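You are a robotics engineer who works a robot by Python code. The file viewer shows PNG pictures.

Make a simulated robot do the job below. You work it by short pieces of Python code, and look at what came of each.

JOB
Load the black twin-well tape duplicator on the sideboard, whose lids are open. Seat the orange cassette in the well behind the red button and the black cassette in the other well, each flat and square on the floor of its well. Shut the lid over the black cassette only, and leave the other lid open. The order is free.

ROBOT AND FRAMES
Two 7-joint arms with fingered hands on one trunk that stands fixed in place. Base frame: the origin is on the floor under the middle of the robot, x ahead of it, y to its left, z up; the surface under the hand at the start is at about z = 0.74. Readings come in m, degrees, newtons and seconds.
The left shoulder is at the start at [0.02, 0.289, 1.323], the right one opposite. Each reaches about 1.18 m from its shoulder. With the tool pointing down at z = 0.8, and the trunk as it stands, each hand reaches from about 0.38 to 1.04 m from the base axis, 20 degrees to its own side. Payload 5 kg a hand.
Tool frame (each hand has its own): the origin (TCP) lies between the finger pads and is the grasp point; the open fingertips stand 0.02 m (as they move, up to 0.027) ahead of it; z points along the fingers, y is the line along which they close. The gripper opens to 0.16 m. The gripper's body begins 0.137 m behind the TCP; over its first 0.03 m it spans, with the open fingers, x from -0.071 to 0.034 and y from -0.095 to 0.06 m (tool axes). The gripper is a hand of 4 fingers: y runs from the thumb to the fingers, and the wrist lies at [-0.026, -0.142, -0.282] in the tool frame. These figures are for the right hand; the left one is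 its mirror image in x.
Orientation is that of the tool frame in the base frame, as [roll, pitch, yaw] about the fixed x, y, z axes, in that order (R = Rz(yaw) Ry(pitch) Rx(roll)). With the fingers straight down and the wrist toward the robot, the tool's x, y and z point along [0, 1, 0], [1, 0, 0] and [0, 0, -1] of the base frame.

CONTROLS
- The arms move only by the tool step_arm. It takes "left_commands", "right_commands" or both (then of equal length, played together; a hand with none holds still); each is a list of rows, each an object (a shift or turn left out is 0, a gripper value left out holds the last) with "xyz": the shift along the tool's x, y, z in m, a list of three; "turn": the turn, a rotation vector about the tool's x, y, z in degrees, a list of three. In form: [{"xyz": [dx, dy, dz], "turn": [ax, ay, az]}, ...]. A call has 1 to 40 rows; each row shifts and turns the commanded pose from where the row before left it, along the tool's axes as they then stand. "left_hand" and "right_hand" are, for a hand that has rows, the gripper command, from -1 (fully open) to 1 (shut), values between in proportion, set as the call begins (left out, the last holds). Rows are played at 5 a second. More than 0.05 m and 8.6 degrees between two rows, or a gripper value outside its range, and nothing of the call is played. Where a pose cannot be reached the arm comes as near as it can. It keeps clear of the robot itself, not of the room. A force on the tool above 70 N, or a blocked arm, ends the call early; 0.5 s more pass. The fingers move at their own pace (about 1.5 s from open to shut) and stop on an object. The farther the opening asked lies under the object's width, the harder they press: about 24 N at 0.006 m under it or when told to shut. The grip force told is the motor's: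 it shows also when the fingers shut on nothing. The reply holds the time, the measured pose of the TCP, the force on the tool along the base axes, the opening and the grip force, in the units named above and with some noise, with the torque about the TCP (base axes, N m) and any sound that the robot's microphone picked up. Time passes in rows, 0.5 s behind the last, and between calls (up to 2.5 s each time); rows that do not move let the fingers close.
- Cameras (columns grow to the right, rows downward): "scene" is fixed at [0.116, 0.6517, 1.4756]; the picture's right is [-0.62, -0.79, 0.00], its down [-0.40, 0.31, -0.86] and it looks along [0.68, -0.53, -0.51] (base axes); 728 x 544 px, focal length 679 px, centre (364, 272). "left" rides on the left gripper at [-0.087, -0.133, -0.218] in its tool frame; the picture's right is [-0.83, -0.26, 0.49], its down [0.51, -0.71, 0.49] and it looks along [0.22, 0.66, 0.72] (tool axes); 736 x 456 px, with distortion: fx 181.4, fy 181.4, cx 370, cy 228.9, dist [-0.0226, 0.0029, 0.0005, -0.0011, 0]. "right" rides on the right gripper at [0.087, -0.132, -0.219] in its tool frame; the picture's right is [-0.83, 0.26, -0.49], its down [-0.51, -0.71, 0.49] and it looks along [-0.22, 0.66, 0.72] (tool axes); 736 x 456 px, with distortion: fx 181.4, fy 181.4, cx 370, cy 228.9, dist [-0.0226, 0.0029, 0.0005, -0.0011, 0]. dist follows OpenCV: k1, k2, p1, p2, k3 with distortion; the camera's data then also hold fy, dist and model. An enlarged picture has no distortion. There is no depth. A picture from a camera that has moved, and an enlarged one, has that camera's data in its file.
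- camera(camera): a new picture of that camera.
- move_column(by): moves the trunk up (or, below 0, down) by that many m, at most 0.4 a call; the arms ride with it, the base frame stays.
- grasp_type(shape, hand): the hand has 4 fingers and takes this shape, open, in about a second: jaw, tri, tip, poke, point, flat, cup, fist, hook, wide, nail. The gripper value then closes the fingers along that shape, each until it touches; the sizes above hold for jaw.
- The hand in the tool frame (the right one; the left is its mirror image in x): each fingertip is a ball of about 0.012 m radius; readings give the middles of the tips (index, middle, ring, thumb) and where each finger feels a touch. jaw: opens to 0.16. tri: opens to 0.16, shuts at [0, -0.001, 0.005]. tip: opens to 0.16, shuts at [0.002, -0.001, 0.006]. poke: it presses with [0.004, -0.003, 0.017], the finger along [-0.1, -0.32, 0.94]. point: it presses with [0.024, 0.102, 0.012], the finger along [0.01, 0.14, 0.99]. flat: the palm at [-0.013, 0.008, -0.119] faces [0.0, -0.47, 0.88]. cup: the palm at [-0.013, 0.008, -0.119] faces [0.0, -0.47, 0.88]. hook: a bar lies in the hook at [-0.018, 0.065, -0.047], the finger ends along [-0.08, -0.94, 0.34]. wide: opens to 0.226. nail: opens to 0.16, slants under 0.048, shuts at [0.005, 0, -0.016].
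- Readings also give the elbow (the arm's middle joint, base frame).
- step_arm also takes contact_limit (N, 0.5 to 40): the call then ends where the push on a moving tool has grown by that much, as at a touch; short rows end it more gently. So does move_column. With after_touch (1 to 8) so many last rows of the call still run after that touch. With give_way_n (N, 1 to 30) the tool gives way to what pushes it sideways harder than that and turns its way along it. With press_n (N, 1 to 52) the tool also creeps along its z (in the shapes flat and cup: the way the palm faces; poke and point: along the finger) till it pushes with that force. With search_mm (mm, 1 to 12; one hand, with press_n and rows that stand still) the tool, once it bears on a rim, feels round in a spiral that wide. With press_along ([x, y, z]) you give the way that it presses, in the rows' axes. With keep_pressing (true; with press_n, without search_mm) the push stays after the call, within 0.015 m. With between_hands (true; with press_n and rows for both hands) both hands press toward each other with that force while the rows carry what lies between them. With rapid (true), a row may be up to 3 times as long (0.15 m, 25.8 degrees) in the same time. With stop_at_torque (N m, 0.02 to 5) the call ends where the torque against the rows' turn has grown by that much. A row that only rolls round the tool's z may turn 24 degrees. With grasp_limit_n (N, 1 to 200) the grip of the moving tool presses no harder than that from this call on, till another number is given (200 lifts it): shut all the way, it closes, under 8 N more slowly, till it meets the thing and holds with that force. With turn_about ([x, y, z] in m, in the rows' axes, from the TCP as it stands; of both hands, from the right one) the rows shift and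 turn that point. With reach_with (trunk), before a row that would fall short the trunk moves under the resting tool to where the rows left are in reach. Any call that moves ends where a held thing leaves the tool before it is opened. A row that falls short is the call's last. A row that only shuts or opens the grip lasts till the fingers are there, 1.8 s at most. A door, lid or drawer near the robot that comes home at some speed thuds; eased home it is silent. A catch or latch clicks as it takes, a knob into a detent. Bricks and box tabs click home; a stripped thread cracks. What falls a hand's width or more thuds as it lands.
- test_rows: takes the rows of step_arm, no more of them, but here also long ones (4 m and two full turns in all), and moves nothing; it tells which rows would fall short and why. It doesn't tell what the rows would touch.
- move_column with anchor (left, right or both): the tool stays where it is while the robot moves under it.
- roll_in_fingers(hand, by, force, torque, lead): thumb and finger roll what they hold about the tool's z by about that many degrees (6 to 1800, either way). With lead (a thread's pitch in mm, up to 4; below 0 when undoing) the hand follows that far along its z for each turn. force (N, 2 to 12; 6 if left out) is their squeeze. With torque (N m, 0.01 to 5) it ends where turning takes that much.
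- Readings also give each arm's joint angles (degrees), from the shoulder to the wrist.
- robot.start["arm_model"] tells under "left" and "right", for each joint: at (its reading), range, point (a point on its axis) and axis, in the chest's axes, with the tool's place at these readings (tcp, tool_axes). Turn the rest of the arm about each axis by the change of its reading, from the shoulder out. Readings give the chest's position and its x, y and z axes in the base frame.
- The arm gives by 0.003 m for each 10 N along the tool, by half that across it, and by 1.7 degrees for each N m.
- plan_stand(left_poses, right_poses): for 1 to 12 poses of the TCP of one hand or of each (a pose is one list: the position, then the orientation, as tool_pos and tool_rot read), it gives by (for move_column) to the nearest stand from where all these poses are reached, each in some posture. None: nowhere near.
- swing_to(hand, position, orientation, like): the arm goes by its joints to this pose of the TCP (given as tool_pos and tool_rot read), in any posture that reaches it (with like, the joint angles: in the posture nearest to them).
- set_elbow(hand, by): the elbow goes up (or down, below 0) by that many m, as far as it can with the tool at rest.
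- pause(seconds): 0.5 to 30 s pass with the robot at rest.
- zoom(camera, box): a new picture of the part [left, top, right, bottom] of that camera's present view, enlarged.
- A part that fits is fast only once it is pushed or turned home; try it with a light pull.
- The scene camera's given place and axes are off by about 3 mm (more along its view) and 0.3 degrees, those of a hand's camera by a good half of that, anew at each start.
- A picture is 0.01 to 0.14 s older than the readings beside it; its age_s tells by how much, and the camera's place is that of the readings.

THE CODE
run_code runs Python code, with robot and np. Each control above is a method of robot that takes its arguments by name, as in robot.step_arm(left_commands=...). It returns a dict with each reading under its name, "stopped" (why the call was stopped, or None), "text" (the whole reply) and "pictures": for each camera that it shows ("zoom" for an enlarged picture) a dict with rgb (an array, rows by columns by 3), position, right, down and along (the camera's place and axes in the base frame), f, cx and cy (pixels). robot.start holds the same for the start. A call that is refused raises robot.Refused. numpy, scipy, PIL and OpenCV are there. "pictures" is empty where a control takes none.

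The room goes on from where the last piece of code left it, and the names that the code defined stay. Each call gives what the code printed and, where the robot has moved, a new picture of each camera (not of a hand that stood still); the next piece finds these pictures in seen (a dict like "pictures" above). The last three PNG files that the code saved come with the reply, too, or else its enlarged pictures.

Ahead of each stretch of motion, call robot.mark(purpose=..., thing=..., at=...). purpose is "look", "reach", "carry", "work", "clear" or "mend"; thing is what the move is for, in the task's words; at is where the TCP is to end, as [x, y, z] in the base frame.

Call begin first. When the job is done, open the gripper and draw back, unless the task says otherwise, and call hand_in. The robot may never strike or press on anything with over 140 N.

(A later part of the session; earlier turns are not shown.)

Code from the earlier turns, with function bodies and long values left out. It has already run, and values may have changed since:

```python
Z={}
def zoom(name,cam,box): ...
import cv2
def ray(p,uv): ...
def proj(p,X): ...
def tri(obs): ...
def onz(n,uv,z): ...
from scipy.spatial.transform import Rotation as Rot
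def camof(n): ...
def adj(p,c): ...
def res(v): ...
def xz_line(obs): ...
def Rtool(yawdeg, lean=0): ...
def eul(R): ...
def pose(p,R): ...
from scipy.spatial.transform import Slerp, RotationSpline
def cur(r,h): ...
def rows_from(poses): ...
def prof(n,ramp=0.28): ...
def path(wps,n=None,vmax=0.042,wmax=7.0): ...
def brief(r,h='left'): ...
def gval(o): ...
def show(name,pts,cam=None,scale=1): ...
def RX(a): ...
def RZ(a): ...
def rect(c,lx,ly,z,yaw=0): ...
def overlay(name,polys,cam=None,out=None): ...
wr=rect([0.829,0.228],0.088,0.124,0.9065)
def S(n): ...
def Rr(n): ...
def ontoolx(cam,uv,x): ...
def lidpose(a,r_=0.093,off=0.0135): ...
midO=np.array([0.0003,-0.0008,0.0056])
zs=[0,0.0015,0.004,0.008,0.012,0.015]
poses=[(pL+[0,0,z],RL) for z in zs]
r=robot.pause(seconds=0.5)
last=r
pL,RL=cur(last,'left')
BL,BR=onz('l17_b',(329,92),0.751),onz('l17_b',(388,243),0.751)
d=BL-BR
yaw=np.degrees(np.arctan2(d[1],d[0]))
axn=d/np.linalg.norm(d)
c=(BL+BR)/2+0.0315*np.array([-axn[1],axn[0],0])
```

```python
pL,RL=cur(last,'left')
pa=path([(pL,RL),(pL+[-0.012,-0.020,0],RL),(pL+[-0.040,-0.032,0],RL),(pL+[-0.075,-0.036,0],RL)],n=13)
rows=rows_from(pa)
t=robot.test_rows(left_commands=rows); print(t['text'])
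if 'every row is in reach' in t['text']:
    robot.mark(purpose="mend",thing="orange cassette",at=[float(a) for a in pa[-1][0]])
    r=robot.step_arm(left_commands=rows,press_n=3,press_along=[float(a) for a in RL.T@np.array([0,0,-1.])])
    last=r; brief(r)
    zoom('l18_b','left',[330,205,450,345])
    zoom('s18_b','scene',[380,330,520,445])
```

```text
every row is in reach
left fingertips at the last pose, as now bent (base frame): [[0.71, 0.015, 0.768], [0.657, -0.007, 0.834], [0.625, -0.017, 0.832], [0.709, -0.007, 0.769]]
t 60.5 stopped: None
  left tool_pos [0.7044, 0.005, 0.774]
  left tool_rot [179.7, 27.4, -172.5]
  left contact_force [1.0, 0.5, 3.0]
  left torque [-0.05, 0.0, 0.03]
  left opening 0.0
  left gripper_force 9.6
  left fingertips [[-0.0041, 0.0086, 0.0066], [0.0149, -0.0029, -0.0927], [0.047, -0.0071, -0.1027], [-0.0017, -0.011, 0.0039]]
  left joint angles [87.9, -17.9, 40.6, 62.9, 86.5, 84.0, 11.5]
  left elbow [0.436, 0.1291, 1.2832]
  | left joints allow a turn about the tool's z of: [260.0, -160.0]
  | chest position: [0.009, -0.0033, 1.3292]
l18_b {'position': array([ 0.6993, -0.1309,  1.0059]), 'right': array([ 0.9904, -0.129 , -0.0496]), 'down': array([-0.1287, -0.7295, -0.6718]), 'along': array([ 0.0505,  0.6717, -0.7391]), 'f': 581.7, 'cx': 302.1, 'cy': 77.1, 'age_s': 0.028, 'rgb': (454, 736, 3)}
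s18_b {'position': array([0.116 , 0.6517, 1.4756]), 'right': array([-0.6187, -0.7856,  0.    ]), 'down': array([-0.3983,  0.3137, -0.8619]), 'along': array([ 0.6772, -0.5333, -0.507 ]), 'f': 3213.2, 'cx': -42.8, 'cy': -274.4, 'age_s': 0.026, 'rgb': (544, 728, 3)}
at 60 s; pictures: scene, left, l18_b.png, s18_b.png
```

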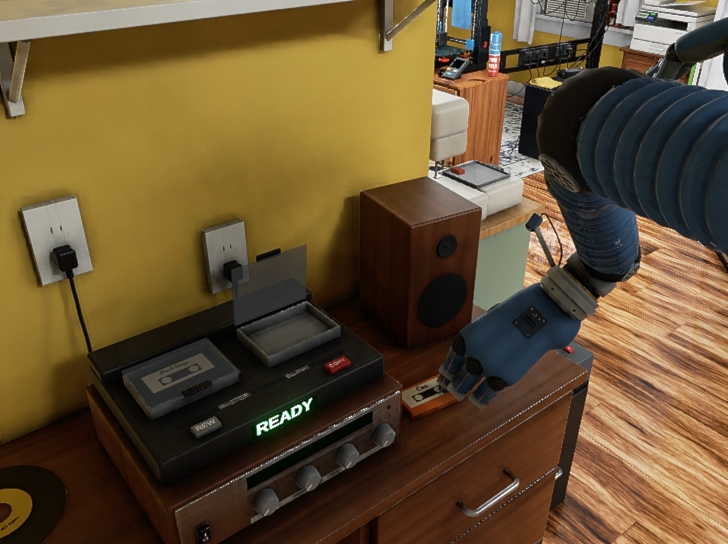

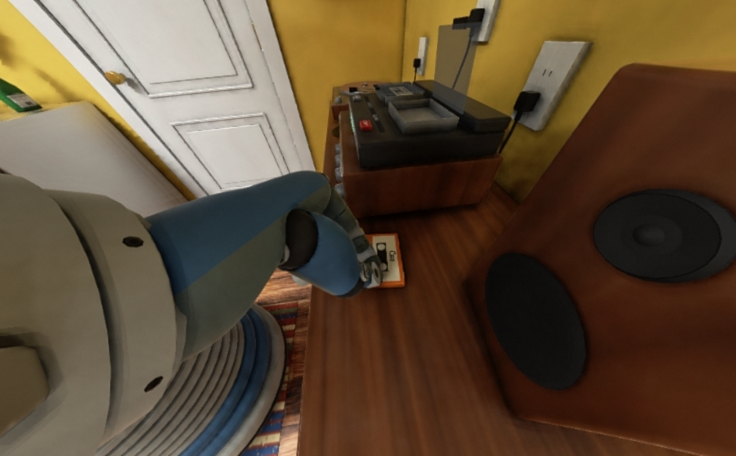

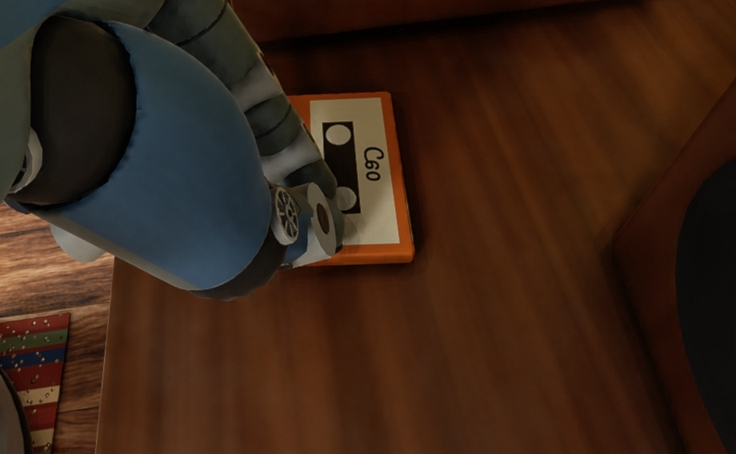

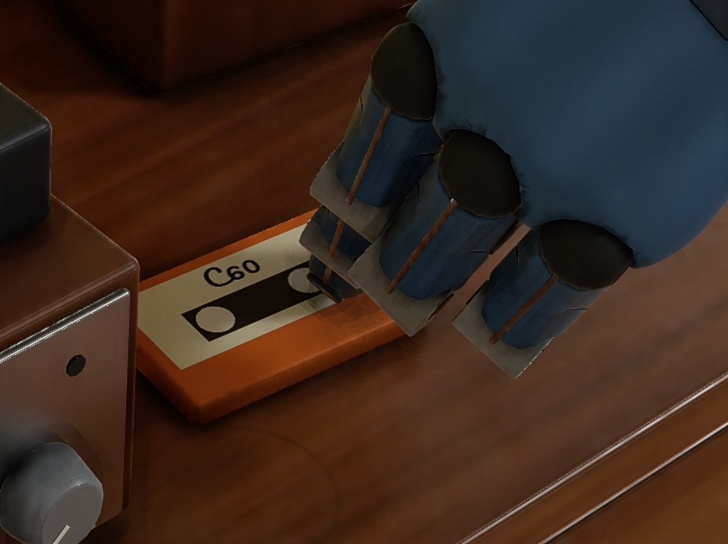

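```python
print('hubL',tri([('l18_b',(338,134)),(S('s18_b'),(215,319))]))
print('labFL',tri([('l18_b',(310,100)),(S('s18_b'),(181,369))]))
q={nm:onz('l18_b',uv,0.751) for nm,uv in {'BL':(390,92),'BR':(414,255),'hubL':(338,134),'labFL':(310,100),'labBL':(380,98),'labBR':(400,243)}.items()}
for k,v in q.items(): print(k,v)
for a,b in (('BL','BR'),('labBL','labBR')):
    d=q[a]-q[b]; print(a,b,np.degrees(np.arctan2(d[1],d[0])),np.linalg.norm(d))
d=q['labBL']-q['labBR']; axn=d/np.linalg.norm(d); yawO=np.degrees(np.arctan2(d[1],d[0]))
nf=np.array([-axn[1],axn[0],0])
print('centre by hub',q['hubL']-0.0196*axn+0.001*nf,'by label',(q['labBL']+q['labBR'])/2+0.026*nf,'by edge',(q['BL']+q['BR'])/2+0.0315*nf)
cO=q['hubL']-0.0196*axn+0.001*nf
pL,RL=cur(last,'left')
RO=Rtool(yawO,2)@RX(0.2)
pg=cO-RO@midO; print(pg, pg+RO@np.array([0,0.084,-0.02]), 'camera',pg+RO@np.array([-0.087,-0.133,-0.218]))
seq=[(pL,RL),(pg+[0,0,0.03],RO),(pg,RO),(pg+[0.01,0,0.19],RO),(np.array([0.80,0.21,0.98]),Rtool(90,4)),(np.array([0.829,0.228,0.96]),Rtool(90,4)),(np.array([0.829,0.228,0.92]),Rtool(90,2))]
print(robot.test_rows(left_commands=rows_from(seq))['text'])
```

```text
hubL (array([0.7293, 0.0548, 0.7514]), [np.float64(1.3), np.float64(1.3)])
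labFL (array([0.7176, 0.081 , 0.7515]), [np.float64(1.4), np.float64(1.4)])
BL [0.765  0.0805 0.751 ]
BR [ 0.7532 -0.0177  0.751 ]
hubL [0.7305 0.056  0.751 ]
labFL [0.7189 0.0824 0.751 ]
labBL [0.7584 0.0771 0.751 ]
labBR [ 0.7483 -0.0109  0.751 ]
BL BR 83.13596092286907 0.09891115101682116
labBL labBR 83.44742553352214 0.08861265322984231
centre by hub [0.7273 0.0366 0.751 ] by label [0.7275 0.036  0.751 ] by edge [0.7278 0.035  0.751 ]
[0.7275 0.0375 0.7566] [0.7364 0.1211 0.7763] camera [ 0.7912 -0.103   0.978 ]
every row is in reach
left fingertips at the last pose, as now bent (base frame): [[0.834, 0.237, 0.91], [0.811, 0.225, 1.008], [0.78, 0.221, 1.018], [0.83, 0.217, 0.913]]
at 60 s; pictures: scene
```

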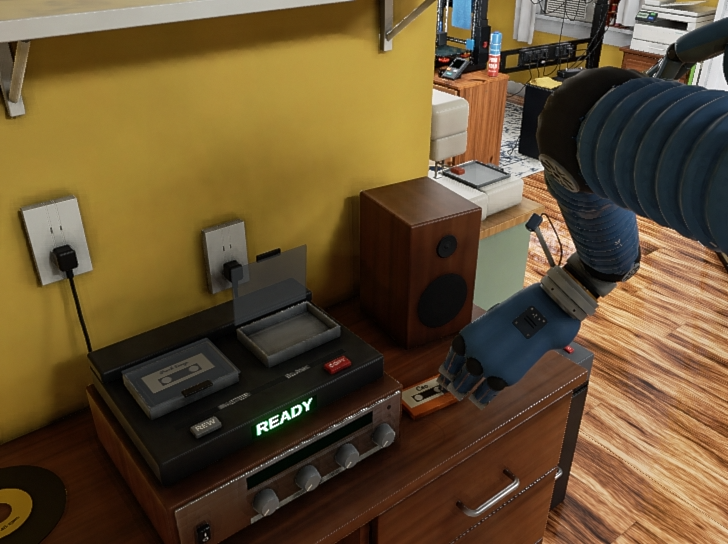

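```python
pL,RL=cur(last,'left')
cO=np.array([0.7270,0.0358,0.751]); yawO=83.4
RO=Rtool(yawO,3)@RX(0.4)
pg=cO-RO@midO
p1=pL+[0,0.002,0.014]
robot.mark(purpose="mend",thing="orange cassette",at=[float(a) for a in pg+[0,0,0.027]])
r=robot.step_arm(left_commands=rows_from([(pL,RL),(pL+[0,0,0.006],RL),(p1,RL)]))
pa=path([(p1,RL),(pg+[0,0,0.027],RO)],n=7)
r=robot.step_arm(left_commands=rows_from(pa),left_hand=gval(0.109))
last=r; brief(r)
pL,RL=cur(last,'left')
print([pL+RL@np.array(t) for t in last['left_fingertips']])
zoom('l19_b','left',[330,205,450,345])
zoom('s19_b','scene',[370,190,600,450])
```

```text
t 63.4 stopped: None
  left tool_pos [0.7249, 0.0361, 0.7799]
  left tool_rot [-179.8, 2.7, 173.6]
  left contact_force [-0.3, 0.1, -1.0]
  left torque [-0.01, -0.04, 0.01]
  left opening 0.107
  left gripper_force 0.1
  left fingertips [[-0.0001, 0.0672, 0.0064], [0.0149, -0.0051, -0.074], [0.0459, -0.0108, -0.0876], [0.0, -0.068, 0.0038]]
  left joint angles [87.8, -10.3, 48.1, 55.2, 91.1, 85.0, -28.4]
  left elbow [0.4547, 0.1841, 1.2864]
  | left joints allow a turn about the tool's z of: [210.0, -30.0]
  | chest position: [0.0099, -0.0029, 1.3292]
[array([0.7328, 0.1028, 0.7733]), array([0.7061, 0.0333, 0.8531]), array([0.6741, 0.0312, 0.8653]), array([ 0.7175, -0.0315,  0.7763])]
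l19_b {'position': array([ 0.7875, -0.1036,  1.0045]), 'right': array([ 0.8226, -0.3551, -0.4442]), 'down': array([-0.558 , -0.6543, -0.5104]), 'along': array([-0.1095,  0.6676, -0.7363]), 'f': 581.7, 'cx': 302.1, 'cy': 77.1, 'age_s': 0.039, 'rgb': (454, 736, 3)}
s19_b {'position': array([0.116 , 0.6517, 1.4756]), 'right': array([-0.6187, -0.7856,  0.    ]), 'down': array([-0.3983,  0.3137, -0.8619]), 'along': array([ 0.6772, -0.5333, -0.507 ]), 'f': 1421.2, 'cx': 110.8, 'cy': 171.6, 'age_s': 0.038, 'rgb': (544, 728, 3)}
at 63 s; pictures: scene, left, l19_b.png, s19_b.png
```

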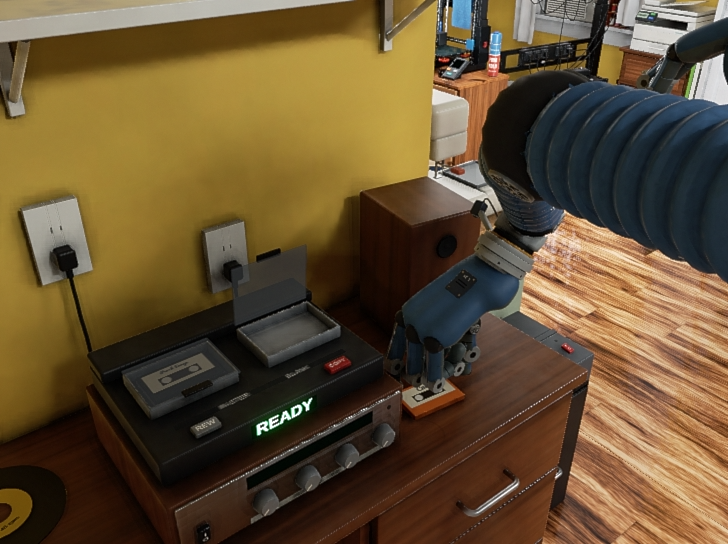

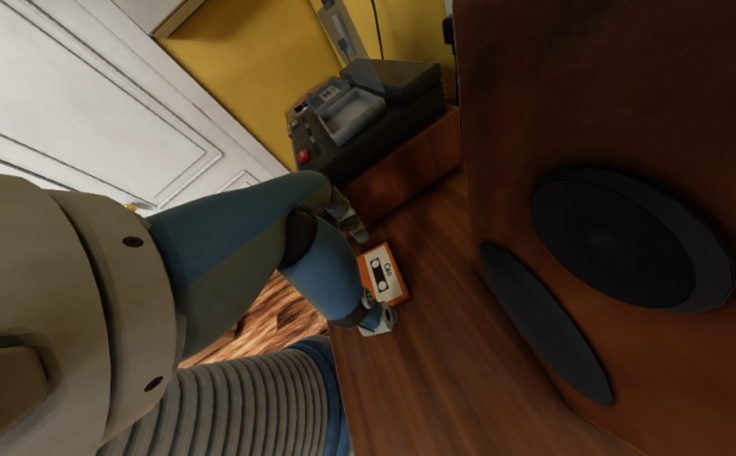

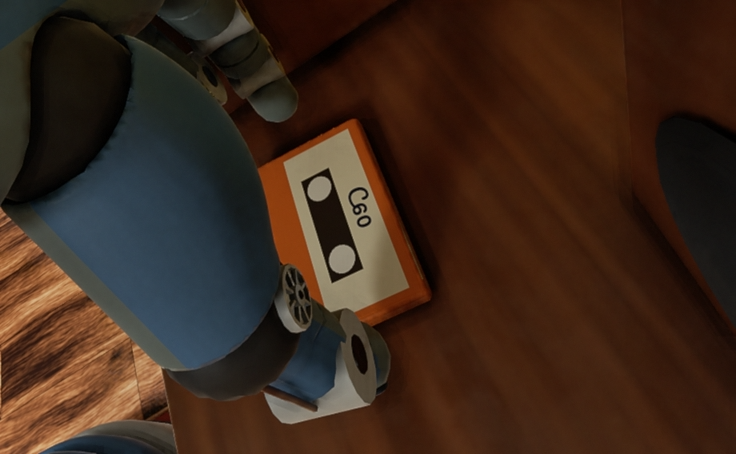

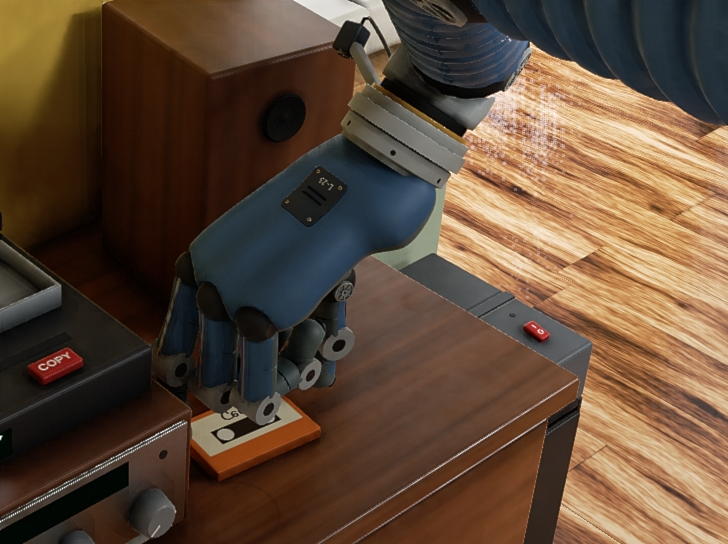

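```python
h1,h2=onz('l19_b',(319,188),0.751),onz('l19_b',(342,259),0.751)
a,b=onz('l19_b',(349,129),0.751),onz('l19_b',(410,287),0.751)
print(h1,h2,np.degrees(np.arctan2(*(h1-h2)[[1,0]])),np.degrees(np.arctan2(*(a-b)[[1,0]])))
pL,RL=cur(last,'left')
cO=(h1+h2)/2+0.001*nf; print(cO)
cO=(cO+np.array([0.7270,0.0358,0.751]))/2
RO=Rtool(83.4,3)@RX(-0.3)
pg=cO-RO@np.array([0,-0.0004,0.0051]); print(pg)
zs=[0.019,0.0145,0.0105,0.0078,0.006,0.0046,0.0034,0.0022,0.001,-0.0002,-0.0014,-0.0026]
sl=Slerp([0,1],Rot.from_matrix([RL,RO]))
poses=[(pL,RL)]+[(np.array([*(pL[:2]+(pg[:2]-pL[:2])*min(1,(i+1)/2)),pg[2]+z]),sl(min(1,(i+1)/2)).as_matrix()) for i,z in enumerate(zs)]
robot.mark(purpose="reach",thing="orange cassette",at=[float(a) for a in pg+[0,0,0.002]])
r=robot.step_arm(left_commands=rows_from(poses),contact_limit=3.5)
last=r; brief(r)
pL,RL=cur(last,'left')
print([pL+RL@np.array(t) for t in last['left_fingertips']])
zoom('l20_b','left',[330,205,450,345])
```

```text
[0.73   0.0559 0.751 ] [0.7252 0.0164 0.751 ] 83.08930877148045 82.72301453326295
[0.7266 0.0363 0.751 ]
[0.7266 0.0364 0.7561]
t 66.2 stopped: stopped in row 11 (left hand): the force on the tool changed by as much as was asked; the commanded pose now lies on the row's line, as far along as the tool got
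  left tool_pos [0.7288, 0.0367, 0.7602]
  left tool_rot [179.8, 3.1, 173.0]
  left contact_force [0.7, 0.3, 0.3]
  left torque [-0.01, -0.01, -0.01]
  left opening 0.1076
  left gripper_force 0.0
  left fingertips [[-0.0001, 0.0672, 0.0064], [0.0149, -0.0051, -0.074], [0.0459, -0.0108, -0.0876], [0.0, -0.068, 0.0038]]
  left joint angles [85.4, -11.3, 47.0, 52.4, 90.0, 84.0, -29.0]
  left elbow [0.4459, 0.1759, 1.2671]
  | left_touch: [-, -, -, [0.0084, -0.0749, 0.0192]]
  | left joints allow a turn about the tool's z of: [210.0, -20.0]
  | chest position: [0.0099, -0.0028, 1.3291]
  | stopped in row 11 (left hand): the force on the tool changed by as much as was asked; the commanded pose now lies on the row's line, as far along as the tool got
[array([0.7374, 0.1034, 0.754 ]), array([0.7094, 0.0337, 0.8333]), array([0.6773, 0.0318, 0.8452]), array([ 0.7207, -0.0308,  0.7562])]
l20_b {'position': array([ 0.7876, -0.1047,  0.9817]), 'right': array([ 0.8223, -0.3601, -0.4408]), 'down': array([-0.5608, -0.6446, -0.5196]), 'along': array([-0.0971,  0.6744, -0.732 ]), 'f': 581.7, 'cx': 302.1, 'cy': 77.1, 'age_s': 0.017, 'rgb': (454, 736, 3)}
at 66 s; pictures: scene, left, l20_b.png
```

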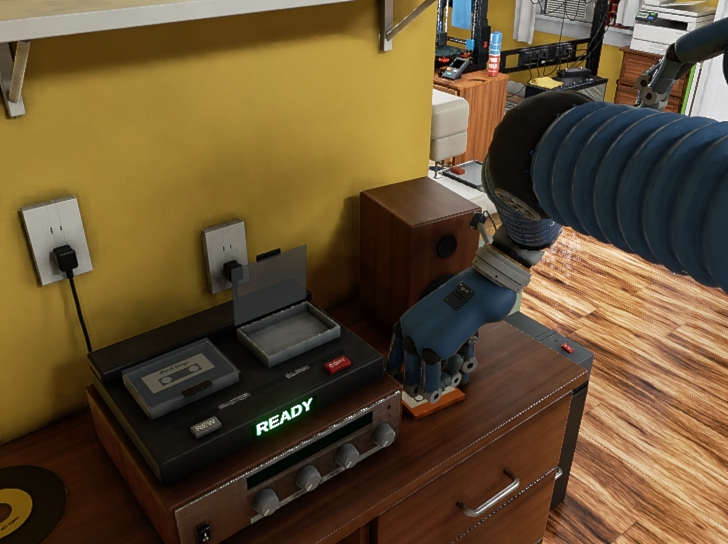

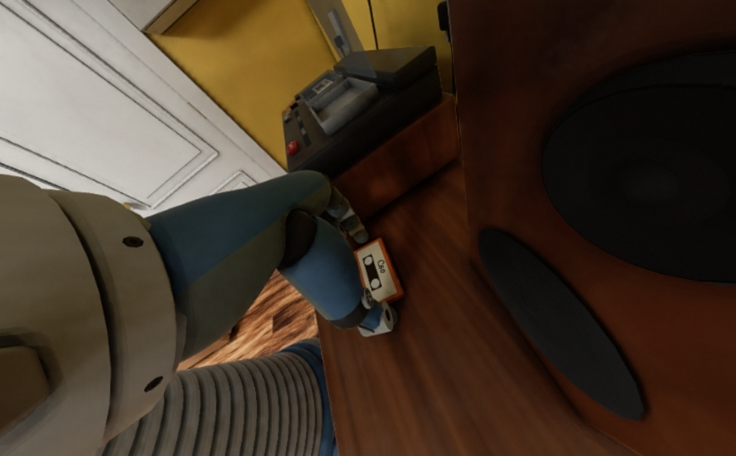

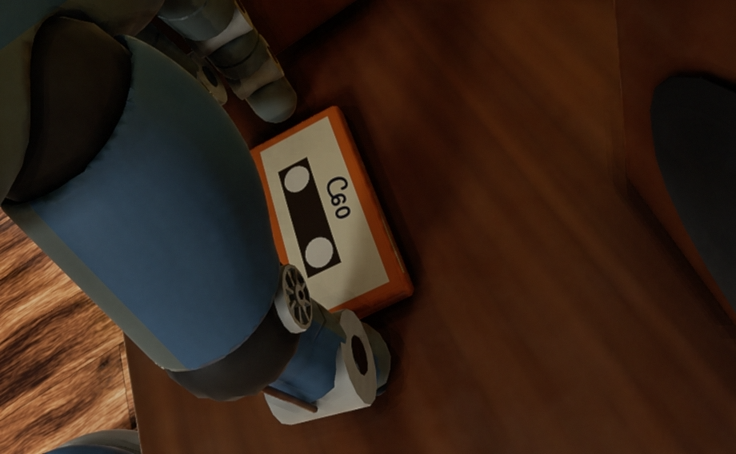

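```python
h1,h2=onz('l20_b',(297,179),0.751),onz('l20_b',(319,252),0.751)
pL,RL=cur(last,'left')
camp=Z['l20_b']['position']; print('tcp from camera',camp-RL@np.array([-0.087,-0.133,-0.218]))
print(h1,h2,RL.T@((h1+h2)/2-pL))
rows=[{'xyz':[0.0013,0,0.0006],'turn':[0.4,0,0]}]+[{}]*4
robot.mark(purpose="reach",thing="orange cassette",at=[0.7275,0.0365,0.759])
r=robot.step_arm(left_commands=rows,left_hand=1.0,grasp_limit_n=10,press_n=3)
last=r; brief(r)
pL,RL=cur(last,'left'); GO=(pL.copy(),RL.copy())
print([pL+RL@np.array(t) for t in last['left_fingertips']])
zoom('l21_b','left',[330,205,450,345])
```

```text
tcp from camera [0.7294 0.0372 0.7598]
[0.7306 0.0543 0.751 ] [0.7257 0.0157 0.751 ] [ 0.001  -0.0018  0.0092]
t 67.9 stopped: None
  left tool_pos [0.7281, 0.0388, 0.76]
  left tool_rot [179.9, 3.2, 173.3]
  left contact_force [-1.0, 1.3, 4.0]
  left torque [0.27, -0.06, 0.01]
  left opening 0.0955
  left gripper_force 10.1
  left fingertips [[-0.0003, 0.059, 0.0073], [0.015, -0.0063, -0.0864], [0.0444, -0.0101, -0.098], [0.0, -0.0607, 0.0047]]
  left joint angles [85.6, -11.0, 47.1, 53.0, 89.9, 83.9, -28.6]
  left elbow [0.4542, 0.1755, 1.266]
  | left_touch: [[-0.002, 0.0544, 0.0132], -, -, [0.0004, -0.0508, 0.0091]]
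  | left joints allow a turn about the tool's z of: [210.0, -20.0]
  | chest position: [0.0094, -0.0027, 1.3292]
[array([0.7357, 0.0973, 0.7528]), array([0.7077, 0.0347, 0.8454]), array([0.6774, 0.0344, 0.8554]), array([ 0.7213, -0.0215,  0.7552])]
l21_b {'position': array([ 0.7865, -0.1025,  0.9836]), 'right': array([ 0.8236, -0.3577, -0.4402]), 'down': array([-0.5585, -0.6471, -0.519 ]), 'along': array([-0.0992,  0.6733, -0.7327]), 'f': 581.7, 'cx': 302.1, 'cy': 77.1, 'age_s': 0.024, 'rgb': (454, 736, 3)}
at 68 s; pictures: scene, left, l21_b.png
```

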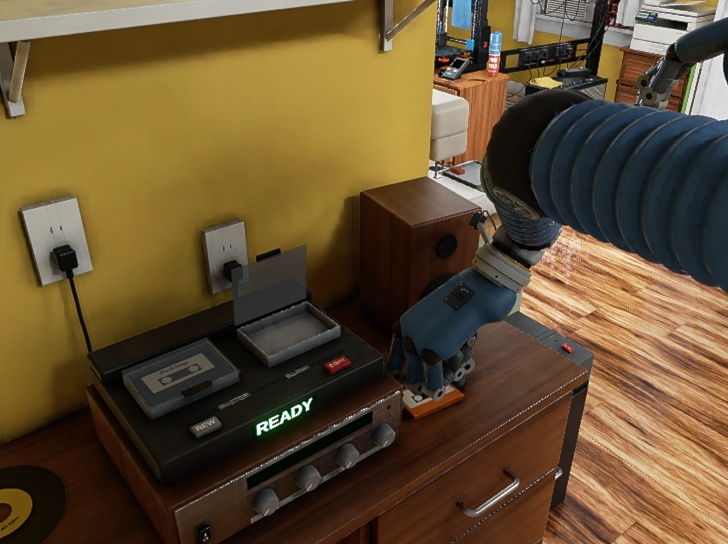

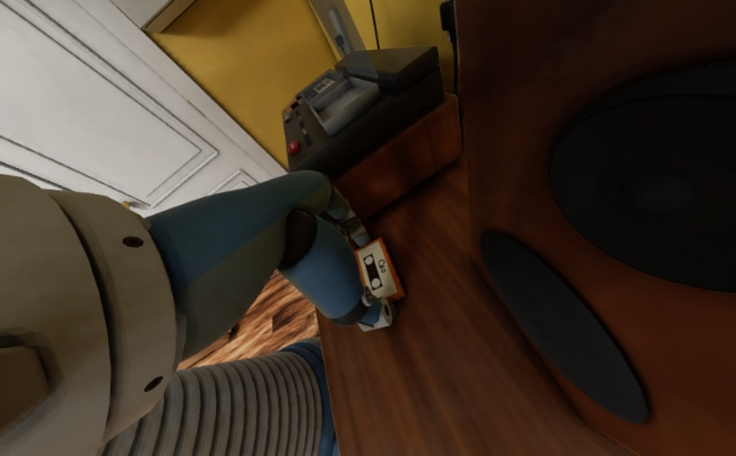

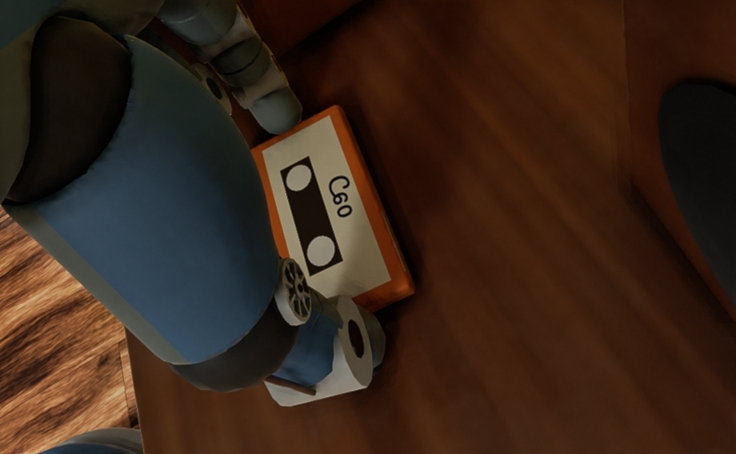

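```python
pL,RL=cur(last,'left')
zs=[0,0.002,0.005,0.010,0.017,0.023,0.026]
poses=[(pL+[0,0,z],RL) for z in zs]
robot.mark(purpose="carry",thing="orange cassette",at=[0.828,0.228,0.925])
r=robot.step_arm(left_commands=rows_from(poses))
last=r; brief(r)
zoom('l22_b','left',[330,205,450,345])
zoom('s22_b','scene',[380,320,520,435])
```

```text
t 69.5 stopped: None
  left tool_pos [0.729, 0.0377, 0.7854]
  left tool_rot [-179.8, 2.9, 173.3]
  left contact_force [-0.2, 0.6, 0.3]
  left torque [0.03, 0.01, 0.01]
  left opening 0.0954
  left gripper_force 9.8
  left fingertips [[-0.0001, 0.0589, 0.0071], [0.0147, -0.0027, -0.0926], [0.0455, -0.0075, -0.1033], [-0.0005, -0.0621, 0.0046]]
  left joint angles [88.3, -9.9, 48.2, 55.9, 90.9, 84.9, -28.4]
  left elbow [0.452, 0.1866, 1.287]
  | left_touch: [[-0.0002, 0.049, 0.0098], -, -, [0.0004, -0.0516, 0.0111]]
  | left joints allow a turn about the tool's z of: [210.0, -30.0]
  | chest position: [0.0099, -0.0027, 1.3292]
l22_b {'position': array([ 0.7875, -0.1028,  1.0075]), 'right': array([ 0.8227, -0.3584, -0.4412]), 'down': array([-0.5588, -0.6521, -0.5123]), 'along': array([-0.1041,  0.6681, -0.7367]), 'f': 581.7, 'cx': 302.1, 'cy': 77.1, 'age_s': 0.047, 'rgb': (454, 736, 3)}
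s22_b {'position': array([0.116 , 0.6517, 1.4756]), 'right': array([-0.6187, -0.7856,  0.    ]), 'down': array([-0.3983,  0.3137, -0.8619]), 'along': array([ 0.6772, -0.5333, -0.507 ]), 'f': 3213.2, 'cx': -42.8, 'cy': -227.1, 'age_s': 0.046, 'rgb': (544, 728, 3)}
at 70 s; pictures: scene, left, l22_b.png, s22_b.png
```

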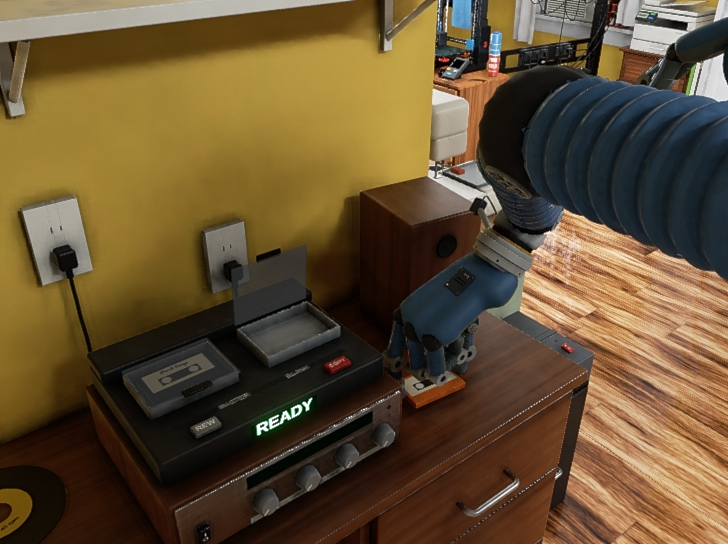

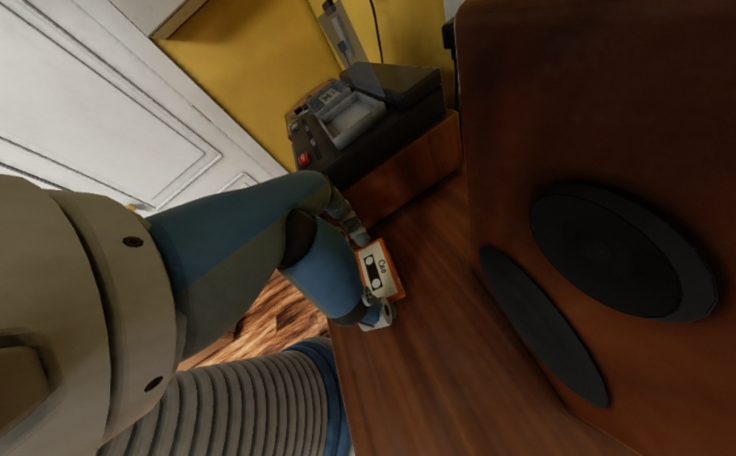

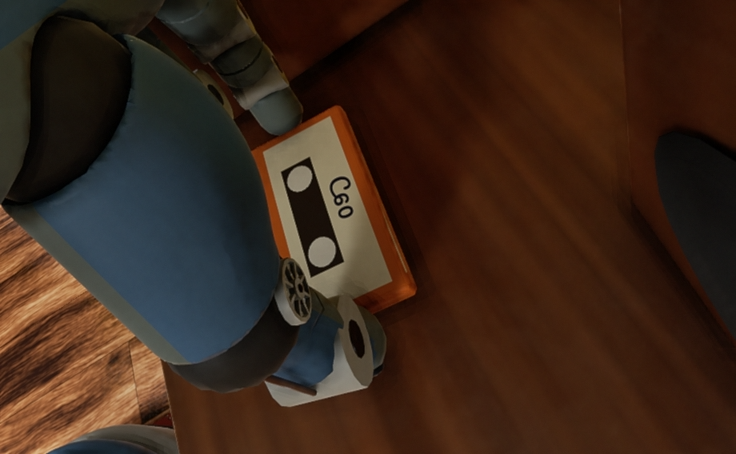

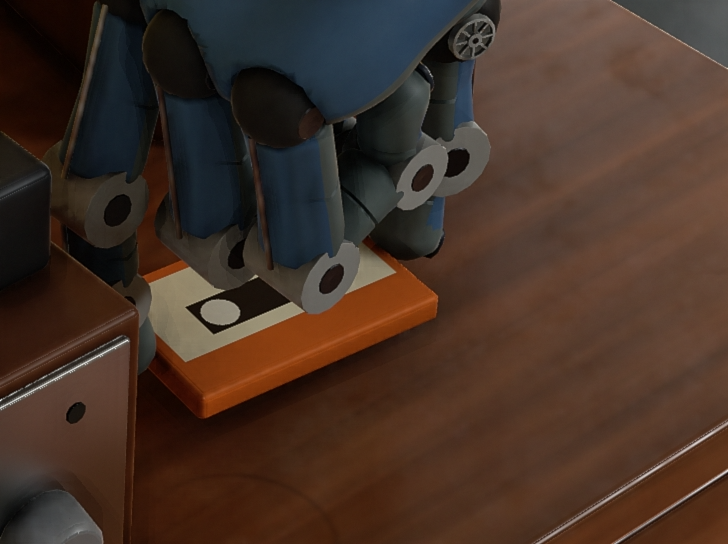

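```python
zoom('l23_b','left',[330,205,450,345])
def hub(name,uv,rad=19):
    g=Z[name]['rgb'].astype(float).mean(2); x,y=uv
    sub=g[y-rad:y+rad+1,x-rad:x+rad+1]; th=(sub[rad-3:rad+4,rad-3:rad+4].mean()+np.percentile(sub,5))/2
    n,lab=cv2.connectedComponents(cv2.erode((sub>th).astype(np.uint8),np.ones((3,3),np.uint8))); m=lab==lab[rad,rad]
    yy,xx=np.nonzero(m); return np.array([xx.mean()+x-rad,yy.mean()+y-rad]),int(m.sum())
for n in ('l21_b','l22_b','l23_b'): print(n,hub(n,(300,179)),hub(n,(322,252)))
for n in ('l3_b','l4_b','l6_b'): print(n,hub(n,(301,173)),hub(n,(322,244)))
pL,RL=cur(last,'left')
Rg=GO[1]
h1,h2=[onz('l21_b',hub('l21_b',uv)[0],0.751) for uv in ((300,179),(322,252))]
yawO=(np.degrees(np.arctan2(*(h1-h2)[[1,0]]))+83.1)/2; print('yaw',yawO,h1,h2)
cO_t=np.array([0.0,-0.0012,0.0100])
print('centre in tool',Rg.T@((h1+h2)/2+0.001*nf-GO[0]))
RW=RZ(90-yawO)@Rg
pW=np.array([0.828,0.228,0.948])-RW@cO_t
pathL=path([(pL,RL),([0.727,0.038,0.88],RL),([0.732,0.055,0.95],RZ(1.5)@Rg),([0.775,0.165,0.978],RZ(5)@Rg),([0.815,0.222,0.972],RW),(pW,RW)],vmax=0.032)
print(len(pathL),np.array([p for p,_ in pathL]))
rows=rows_from(pathL)
print(robot.test_rows(left_commands=rows)['text'])
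```

```text
l23_b {'position': array([ 0.7875, -0.1028,  1.0075]), 'right': array([ 0.8227, -0.3584, -0.4412]), 'down': array([-0.5588, -0.6521, -0.5123]), 'along': array([-0.1041,  0.6681, -0.7367]), 'f': 581.7, 'cx': 302.1, 'cy': 77.1, 'age_s': 0.047, 'rgb': (454, 736, 3)}
l21_b (array([298.1827, 177.4469]), 405) (array([320.4882, 250.5227]), 551)
l22_b (array([299.2054, 178.3688]), 404) (array([321.5515, 251.4539]), 553)
l23_b (array([299.2054, 178.3688]), 404) (array([321.529, 251.462]), 552)
l3_b (array([301.0024, 172.1638]), 409) (array([322.4936, 244.1275]), 549)
l4_b (array([300.2642, 172.1457]), 405) (array([322.0127, 243.9511]), 552)
l6_b (array([301.4926, 172.0887]), 406) (array([323.6084, 243.275 ]), 549)
yaw 83.08180938024877 [0.7294 0.0576 0.751 ] [0.7247 0.0185 0.751 ]
centre in tool [ 0.0025 -0.0008  0.0089]
17 [[0.729  0.0377 0.7854]
 [0.7288 0.0377 0.788 ]
 [0.7282 0.0377 0.7994]
 [0.7275 0.0377 0.8207]
 [0.7271 0.0378 0.8495]
 [0.727  0.038  0.8811]
 [0.728  0.0417 0.9126]
 [0.7307 0.0506 0.9429]
 [0.7383 0.0741 0.9614]
 [0.7485 0.1028 0.9701]
 [0.7599 0.132  0.9754]
 [0.7729 0.1608 0.9779]
 [0.7882 0.1884 0.9772]
 [0.8047 0.2118 0.9746]
 [0.8195 0.2251 0.9686]
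 [0.826  0.2286 0.96  ]
 [0.8274 0.2292 0.958 ]]
every row is in reach
left fingertips at the last pose, as now bent (base frame): [[0.826, 0.287, 0.95], [0.805, 0.226, 1.049], [0.774, 0.222, 1.057], [0.826, 0.167, 0.952]]
at 70 s; pictures: scene, l23_b.png
```

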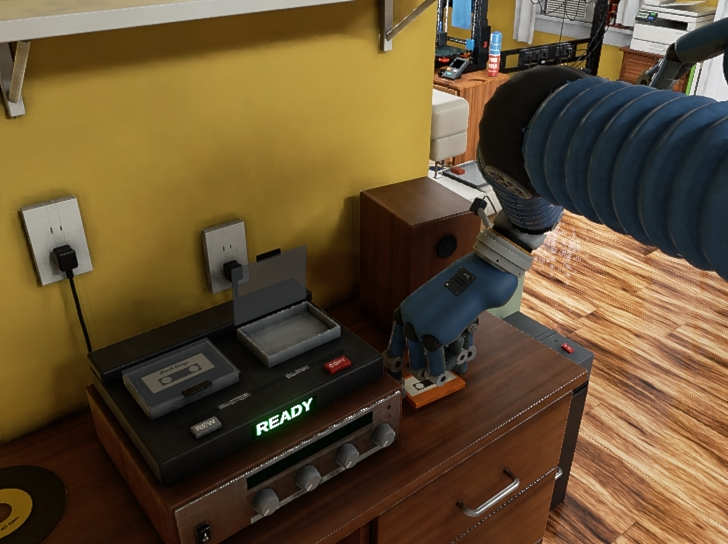

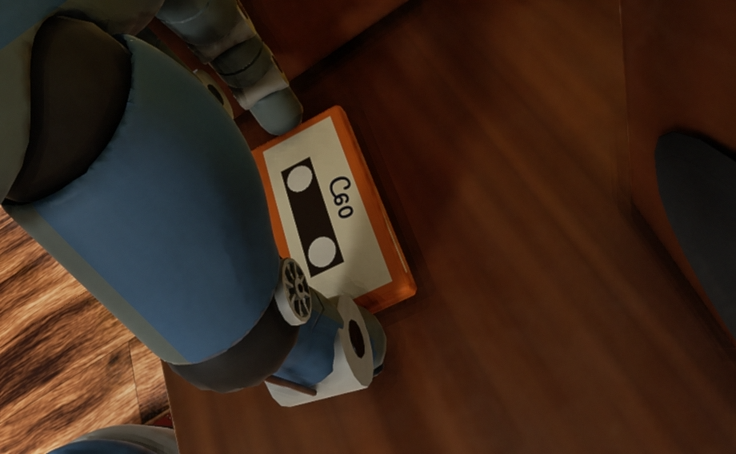

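```python
r=robot.pause(seconds=1.0); last=r
zoom('l24_b','left',[330,205,450,345])
d=np.linalg.norm(hub('l24_b',(322,252))[0]-hub('l23_b',(322,252))[0]); print('creep px',d,r['left_opening'],r['left_gripper_force'])
if d<0.35:
    pL,RL=cur(last,'left')
    cO_t=np.array([0.002,-0.001,0.0095])
    pW=np.array([0.828,0.228,0.945])-RW@cO_t
    pathL=path([(pL,RL),([0.727,0.038,0.88],RL),([0.732,0.055,0.95],RZ(1.5)@Rg),([0.775,0.165,0.976],RZ(5)@Rg),([0.815,0.222,0.970],RW),(pW,RW)],vmax=0.032)
    robot.mark(purpose="carry",thing="orange cassette",at=[float(a) for a in pW])
    r=robot.step_arm(left_commands=rows_from(pathL))
    last=r; brief(r)
    pL,RL=cur(last,'left')
    zoom('l25_b','left',[330,205,450,345]); print(hub('l25_b',(300,179)),hub('l25_b',(322,252)))
    zoom('s25_b','scene',[210,250,380,390])
    zoom('r25_b','right',[60,50,200,150])
    cassO_t=[Rg.T@X+cO_t for X in rect([0,0],0.100,0.064,0,yawO)]
    cw=[pL+RL@x for x in cassO_t]; print(np.array(cw))
    polys=[(wr,(0,255,0)),(cw,(0,200,255))]
    overlay('l25_b',polys); overlay('s25_b',polys,S('s25_b')); overlay('r25_b',polys,Rr('r25_b'))
```

```text
l24_b {'position': array([ 0.7876, -0.103 ,  1.0073]), 'right': array([ 0.8225, -0.3583, -0.4416]), 'down': array([-0.5591, -0.6517, -0.5125]), 'along': array([-0.1042,  0.6685, -0.7364]), 'f': 581.7, 'cx': 302.1, 'cy': 77.1, 'age_s': 0.018, 'rgb': (454, 736, 3)}
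creep px 0.0 0.0954 10.4
t 74.3 stopped: None
  left tool_pos [0.8288, 0.2292, 0.9533]
  left tool_rot [179.7, 3.3, -179.8]
  left contact_force [0.3, -0.4, -0.3]
  left torque [0.01, 0.02, 0.02]
  left opening 0.0954
  left gripper_force 10.4
  left fingertips [[-0.0001, 0.0589, 0.0071], [0.0147, -0.0027, -0.0926], [0.0455, -0.0075, -0.1033], [-0.0005, -0.0621, 0.0046]]
  left joint angles [101.1, 6.0, 49.7, 57.1, 93.4, 89.1, -42.1]
  left elbow [0.4613, 0.3078, 1.3911]
  | left_touch: [[-0.0001, 0.049, 0.0105], -, -, [-0.0005, -0.0511, 0.0101]]
  | left joints allow a turn about the tool's z of: [110.0, -20.0]
  | chest position: [0.0101, -0.002, 1.3286]
l25_b {'position': array([0.9039, 0.0957, 1.1758]), 'right': array([ 0.8614, -0.2554, -0.439 ]), 'down': array([-0.4757, -0.7085, -0.5212]), 'along': array([-0.178 ,  0.6578, -0.7319]), 'f': 581.7, 'cx': 302.1, 'cy': 77.1, 'age_s': 0.034, 'rgb': (454, 736, 3)}
(array([299.4889, 178.3778]), 405) (array([321.8425, 251.4231]), 546)
s25_b {'position': array([0.116 , 0.6517, 1.4756]), 'right': array([-0.6187, -0.7856,  0.    ]), 'down': array([-0.3983,  0.3137, -0.8619]), 'along': array([ 0.6772, -0.5333, -0.507 ]), 'f': 2639.4, 'cx': 632.1, 'cy': 85.5, 'age_s': 0.032, 'rgb': (544, 728, 3)}
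r25_b {'position': array([ 0.4649, -0.2834,  1.3483]), 'right': array([ 0.2596, -0.8338,  0.4873]), 'down': array([-0.7091, -0.5071, -0.49  ]), 'along': array([ 0.6556, -0.2183, -0.7229]), 'f': 775.3, 'cx': 1427.2, 'cy': 798.9, 'age_s': 0.031, 'rgb': (454, 736, 3)}
[[0.7954 0.2782 0.9438]
 [0.8594 0.2782 0.9439]
 [0.8593 0.1782 0.9436]
 [0.7953 0.1782 0.9435]]
at 74 s; pictures: scene, left, l25_b_o.png, s25_b_o.png, r25_b_o.png
```

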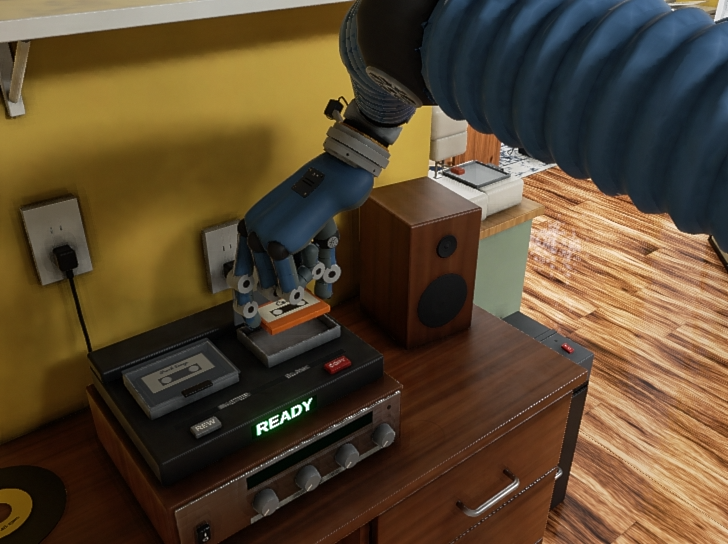

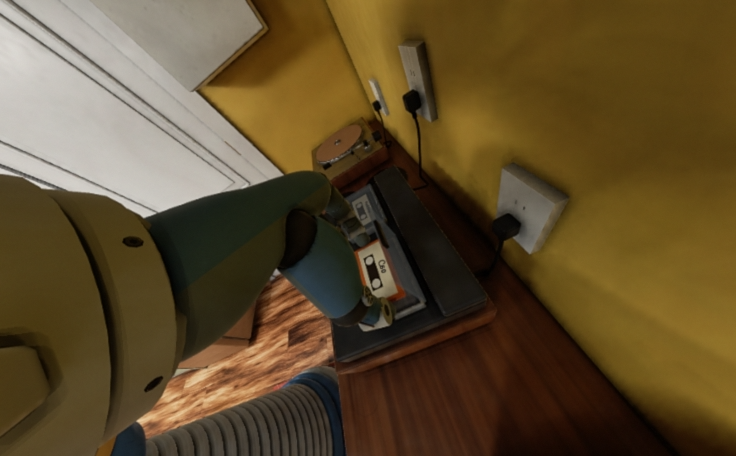

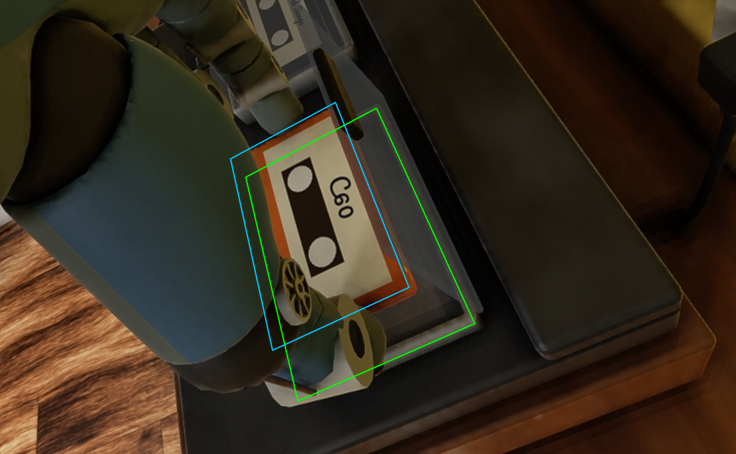

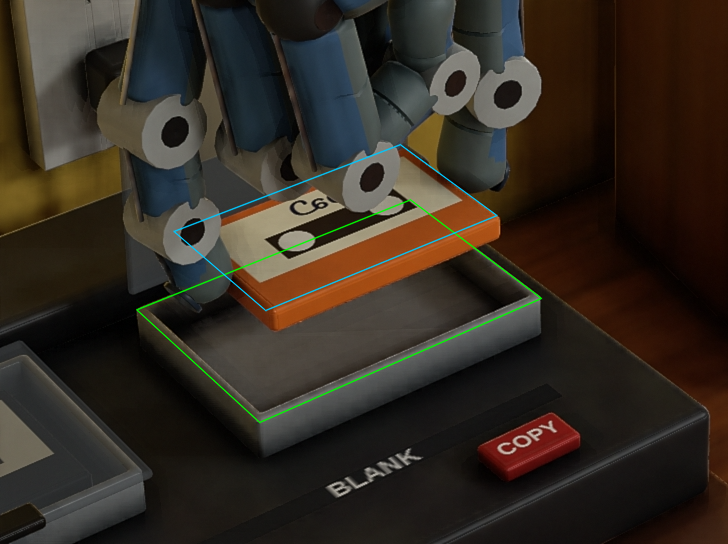

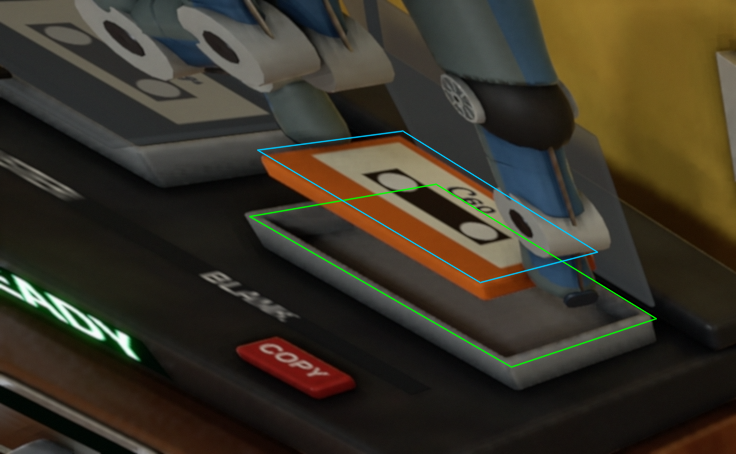

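```python
pL,RL=cur(last,'left')
zs=[0.9485,0.9435,0.9385,0.934,0.931,0.9288,0.9272,0.926,0.9248,0.9236,0.9224,0.9212,0.920]
poses=[(pL,RL)]+[(np.array([pL[0]+0.0003,pL[1],z]),RL) for z in zs]
rows=rows_from(poses)+[{'xyz':[float(a) for a in RL.T@np.array([0,0,0.0005])]}]
robot.mark(purpose="carry",thing="orange cassette",at=[float(pL[0]),float(pL[1]),0.925])
r=robot.step_arm(left_commands=rows,contact_limit=2.0,after_touch=1)
last=r; brief(r)
pL,RL=cur(last,'left')
cw=[pL+RL@x for x in cassO_t]; print(np.array(cw))
zoom('l26_b','left',[330,205,450,345])
zoom('s26_b','scene',[210,250,380,390])
zoom('r26_b','right',[60,50,200,150])
```

```text
t 77.0 stopped: None
  left tool_pos [0.829, 0.229, 0.9282]
  left tool_rot [179.7, 3.4, -179.8]
  left contact_force [-0.1, 1.1, -1.0]
  left torque [0.02, -0.04, 0.03]
  left opening 0.0932
  left gripper_force 9.8
  left fingertips [[-0.0001, 0.0589, 0.0071], [0.0147, -0.0027, -0.0926], [0.0455, -0.0075, -0.1033], [-0.0005, -0.0621, 0.0046]]
  left joint angles [99.2, 5.6, 49.2, 56.4, 92.7, 87.8, -41.3]
  left elbow [0.4655, 0.3057, 1.3753]
  | left_touch: [[-0.0001, 0.0492, 0.0101], -, -, [0.0002, -0.0521, 0.0095]]
  | left joints allow a turn about the tool's z of: [110.0, -20.0]
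  | a touch in row 10; it went on from row 14
  | chest position: [0.0101, -0.002, 1.3286]
[[0.7956 0.278  0.9187]
 [0.8596 0.278  0.9189]
 [0.8596 0.178  0.9185]
 [0.7956 0.178  0.9183]]
l26_b {'position': array([0.9005, 0.0959, 1.1494]), 'right': array([ 0.8622, -0.2546, -0.4381]), 'down': array([-0.4744, -0.7093, -0.5213]), 'along': array([-0.178 ,  0.6573, -0.7323]), 'f': 581.7, 'cx': 302.1, 'cy': 77.1, 'age_s': 0.044, 'rgb': (454, 736, 3)}
s26_b {'position': array([0.116 , 0.6517, 1.4756]), 'right': array([-0.6187, -0.7856,  0.    ]), 'down': array([-0.3983,  0.3137, -0.8619]), 'along': array([ 0.6772, -0.5333, -0.507 ]), 'f': 2639.4, 'cx': 632.1, 'cy': 85.5, 'age_s': 0.043, 'rgb': (544, 728, 3)}
r26_b {'position': array([ 0.465 , -0.2834,  1.3482]), 'right': array([ 0.2598, -0.8337,  0.4873]), 'down': array([-0.7091, -0.5072, -0.4898]), 'along': array([ 0.6554, -0.2183, -0.723 ]), 'f': 775.3, 'cx': 1427.2, 'cy': 798.9, 'age_s': 0.042, 'rgb': (454, 736, 3)}
at 77 s; pictures: scene, left, l26_b.png, s26_b.png, r26_b.png
```

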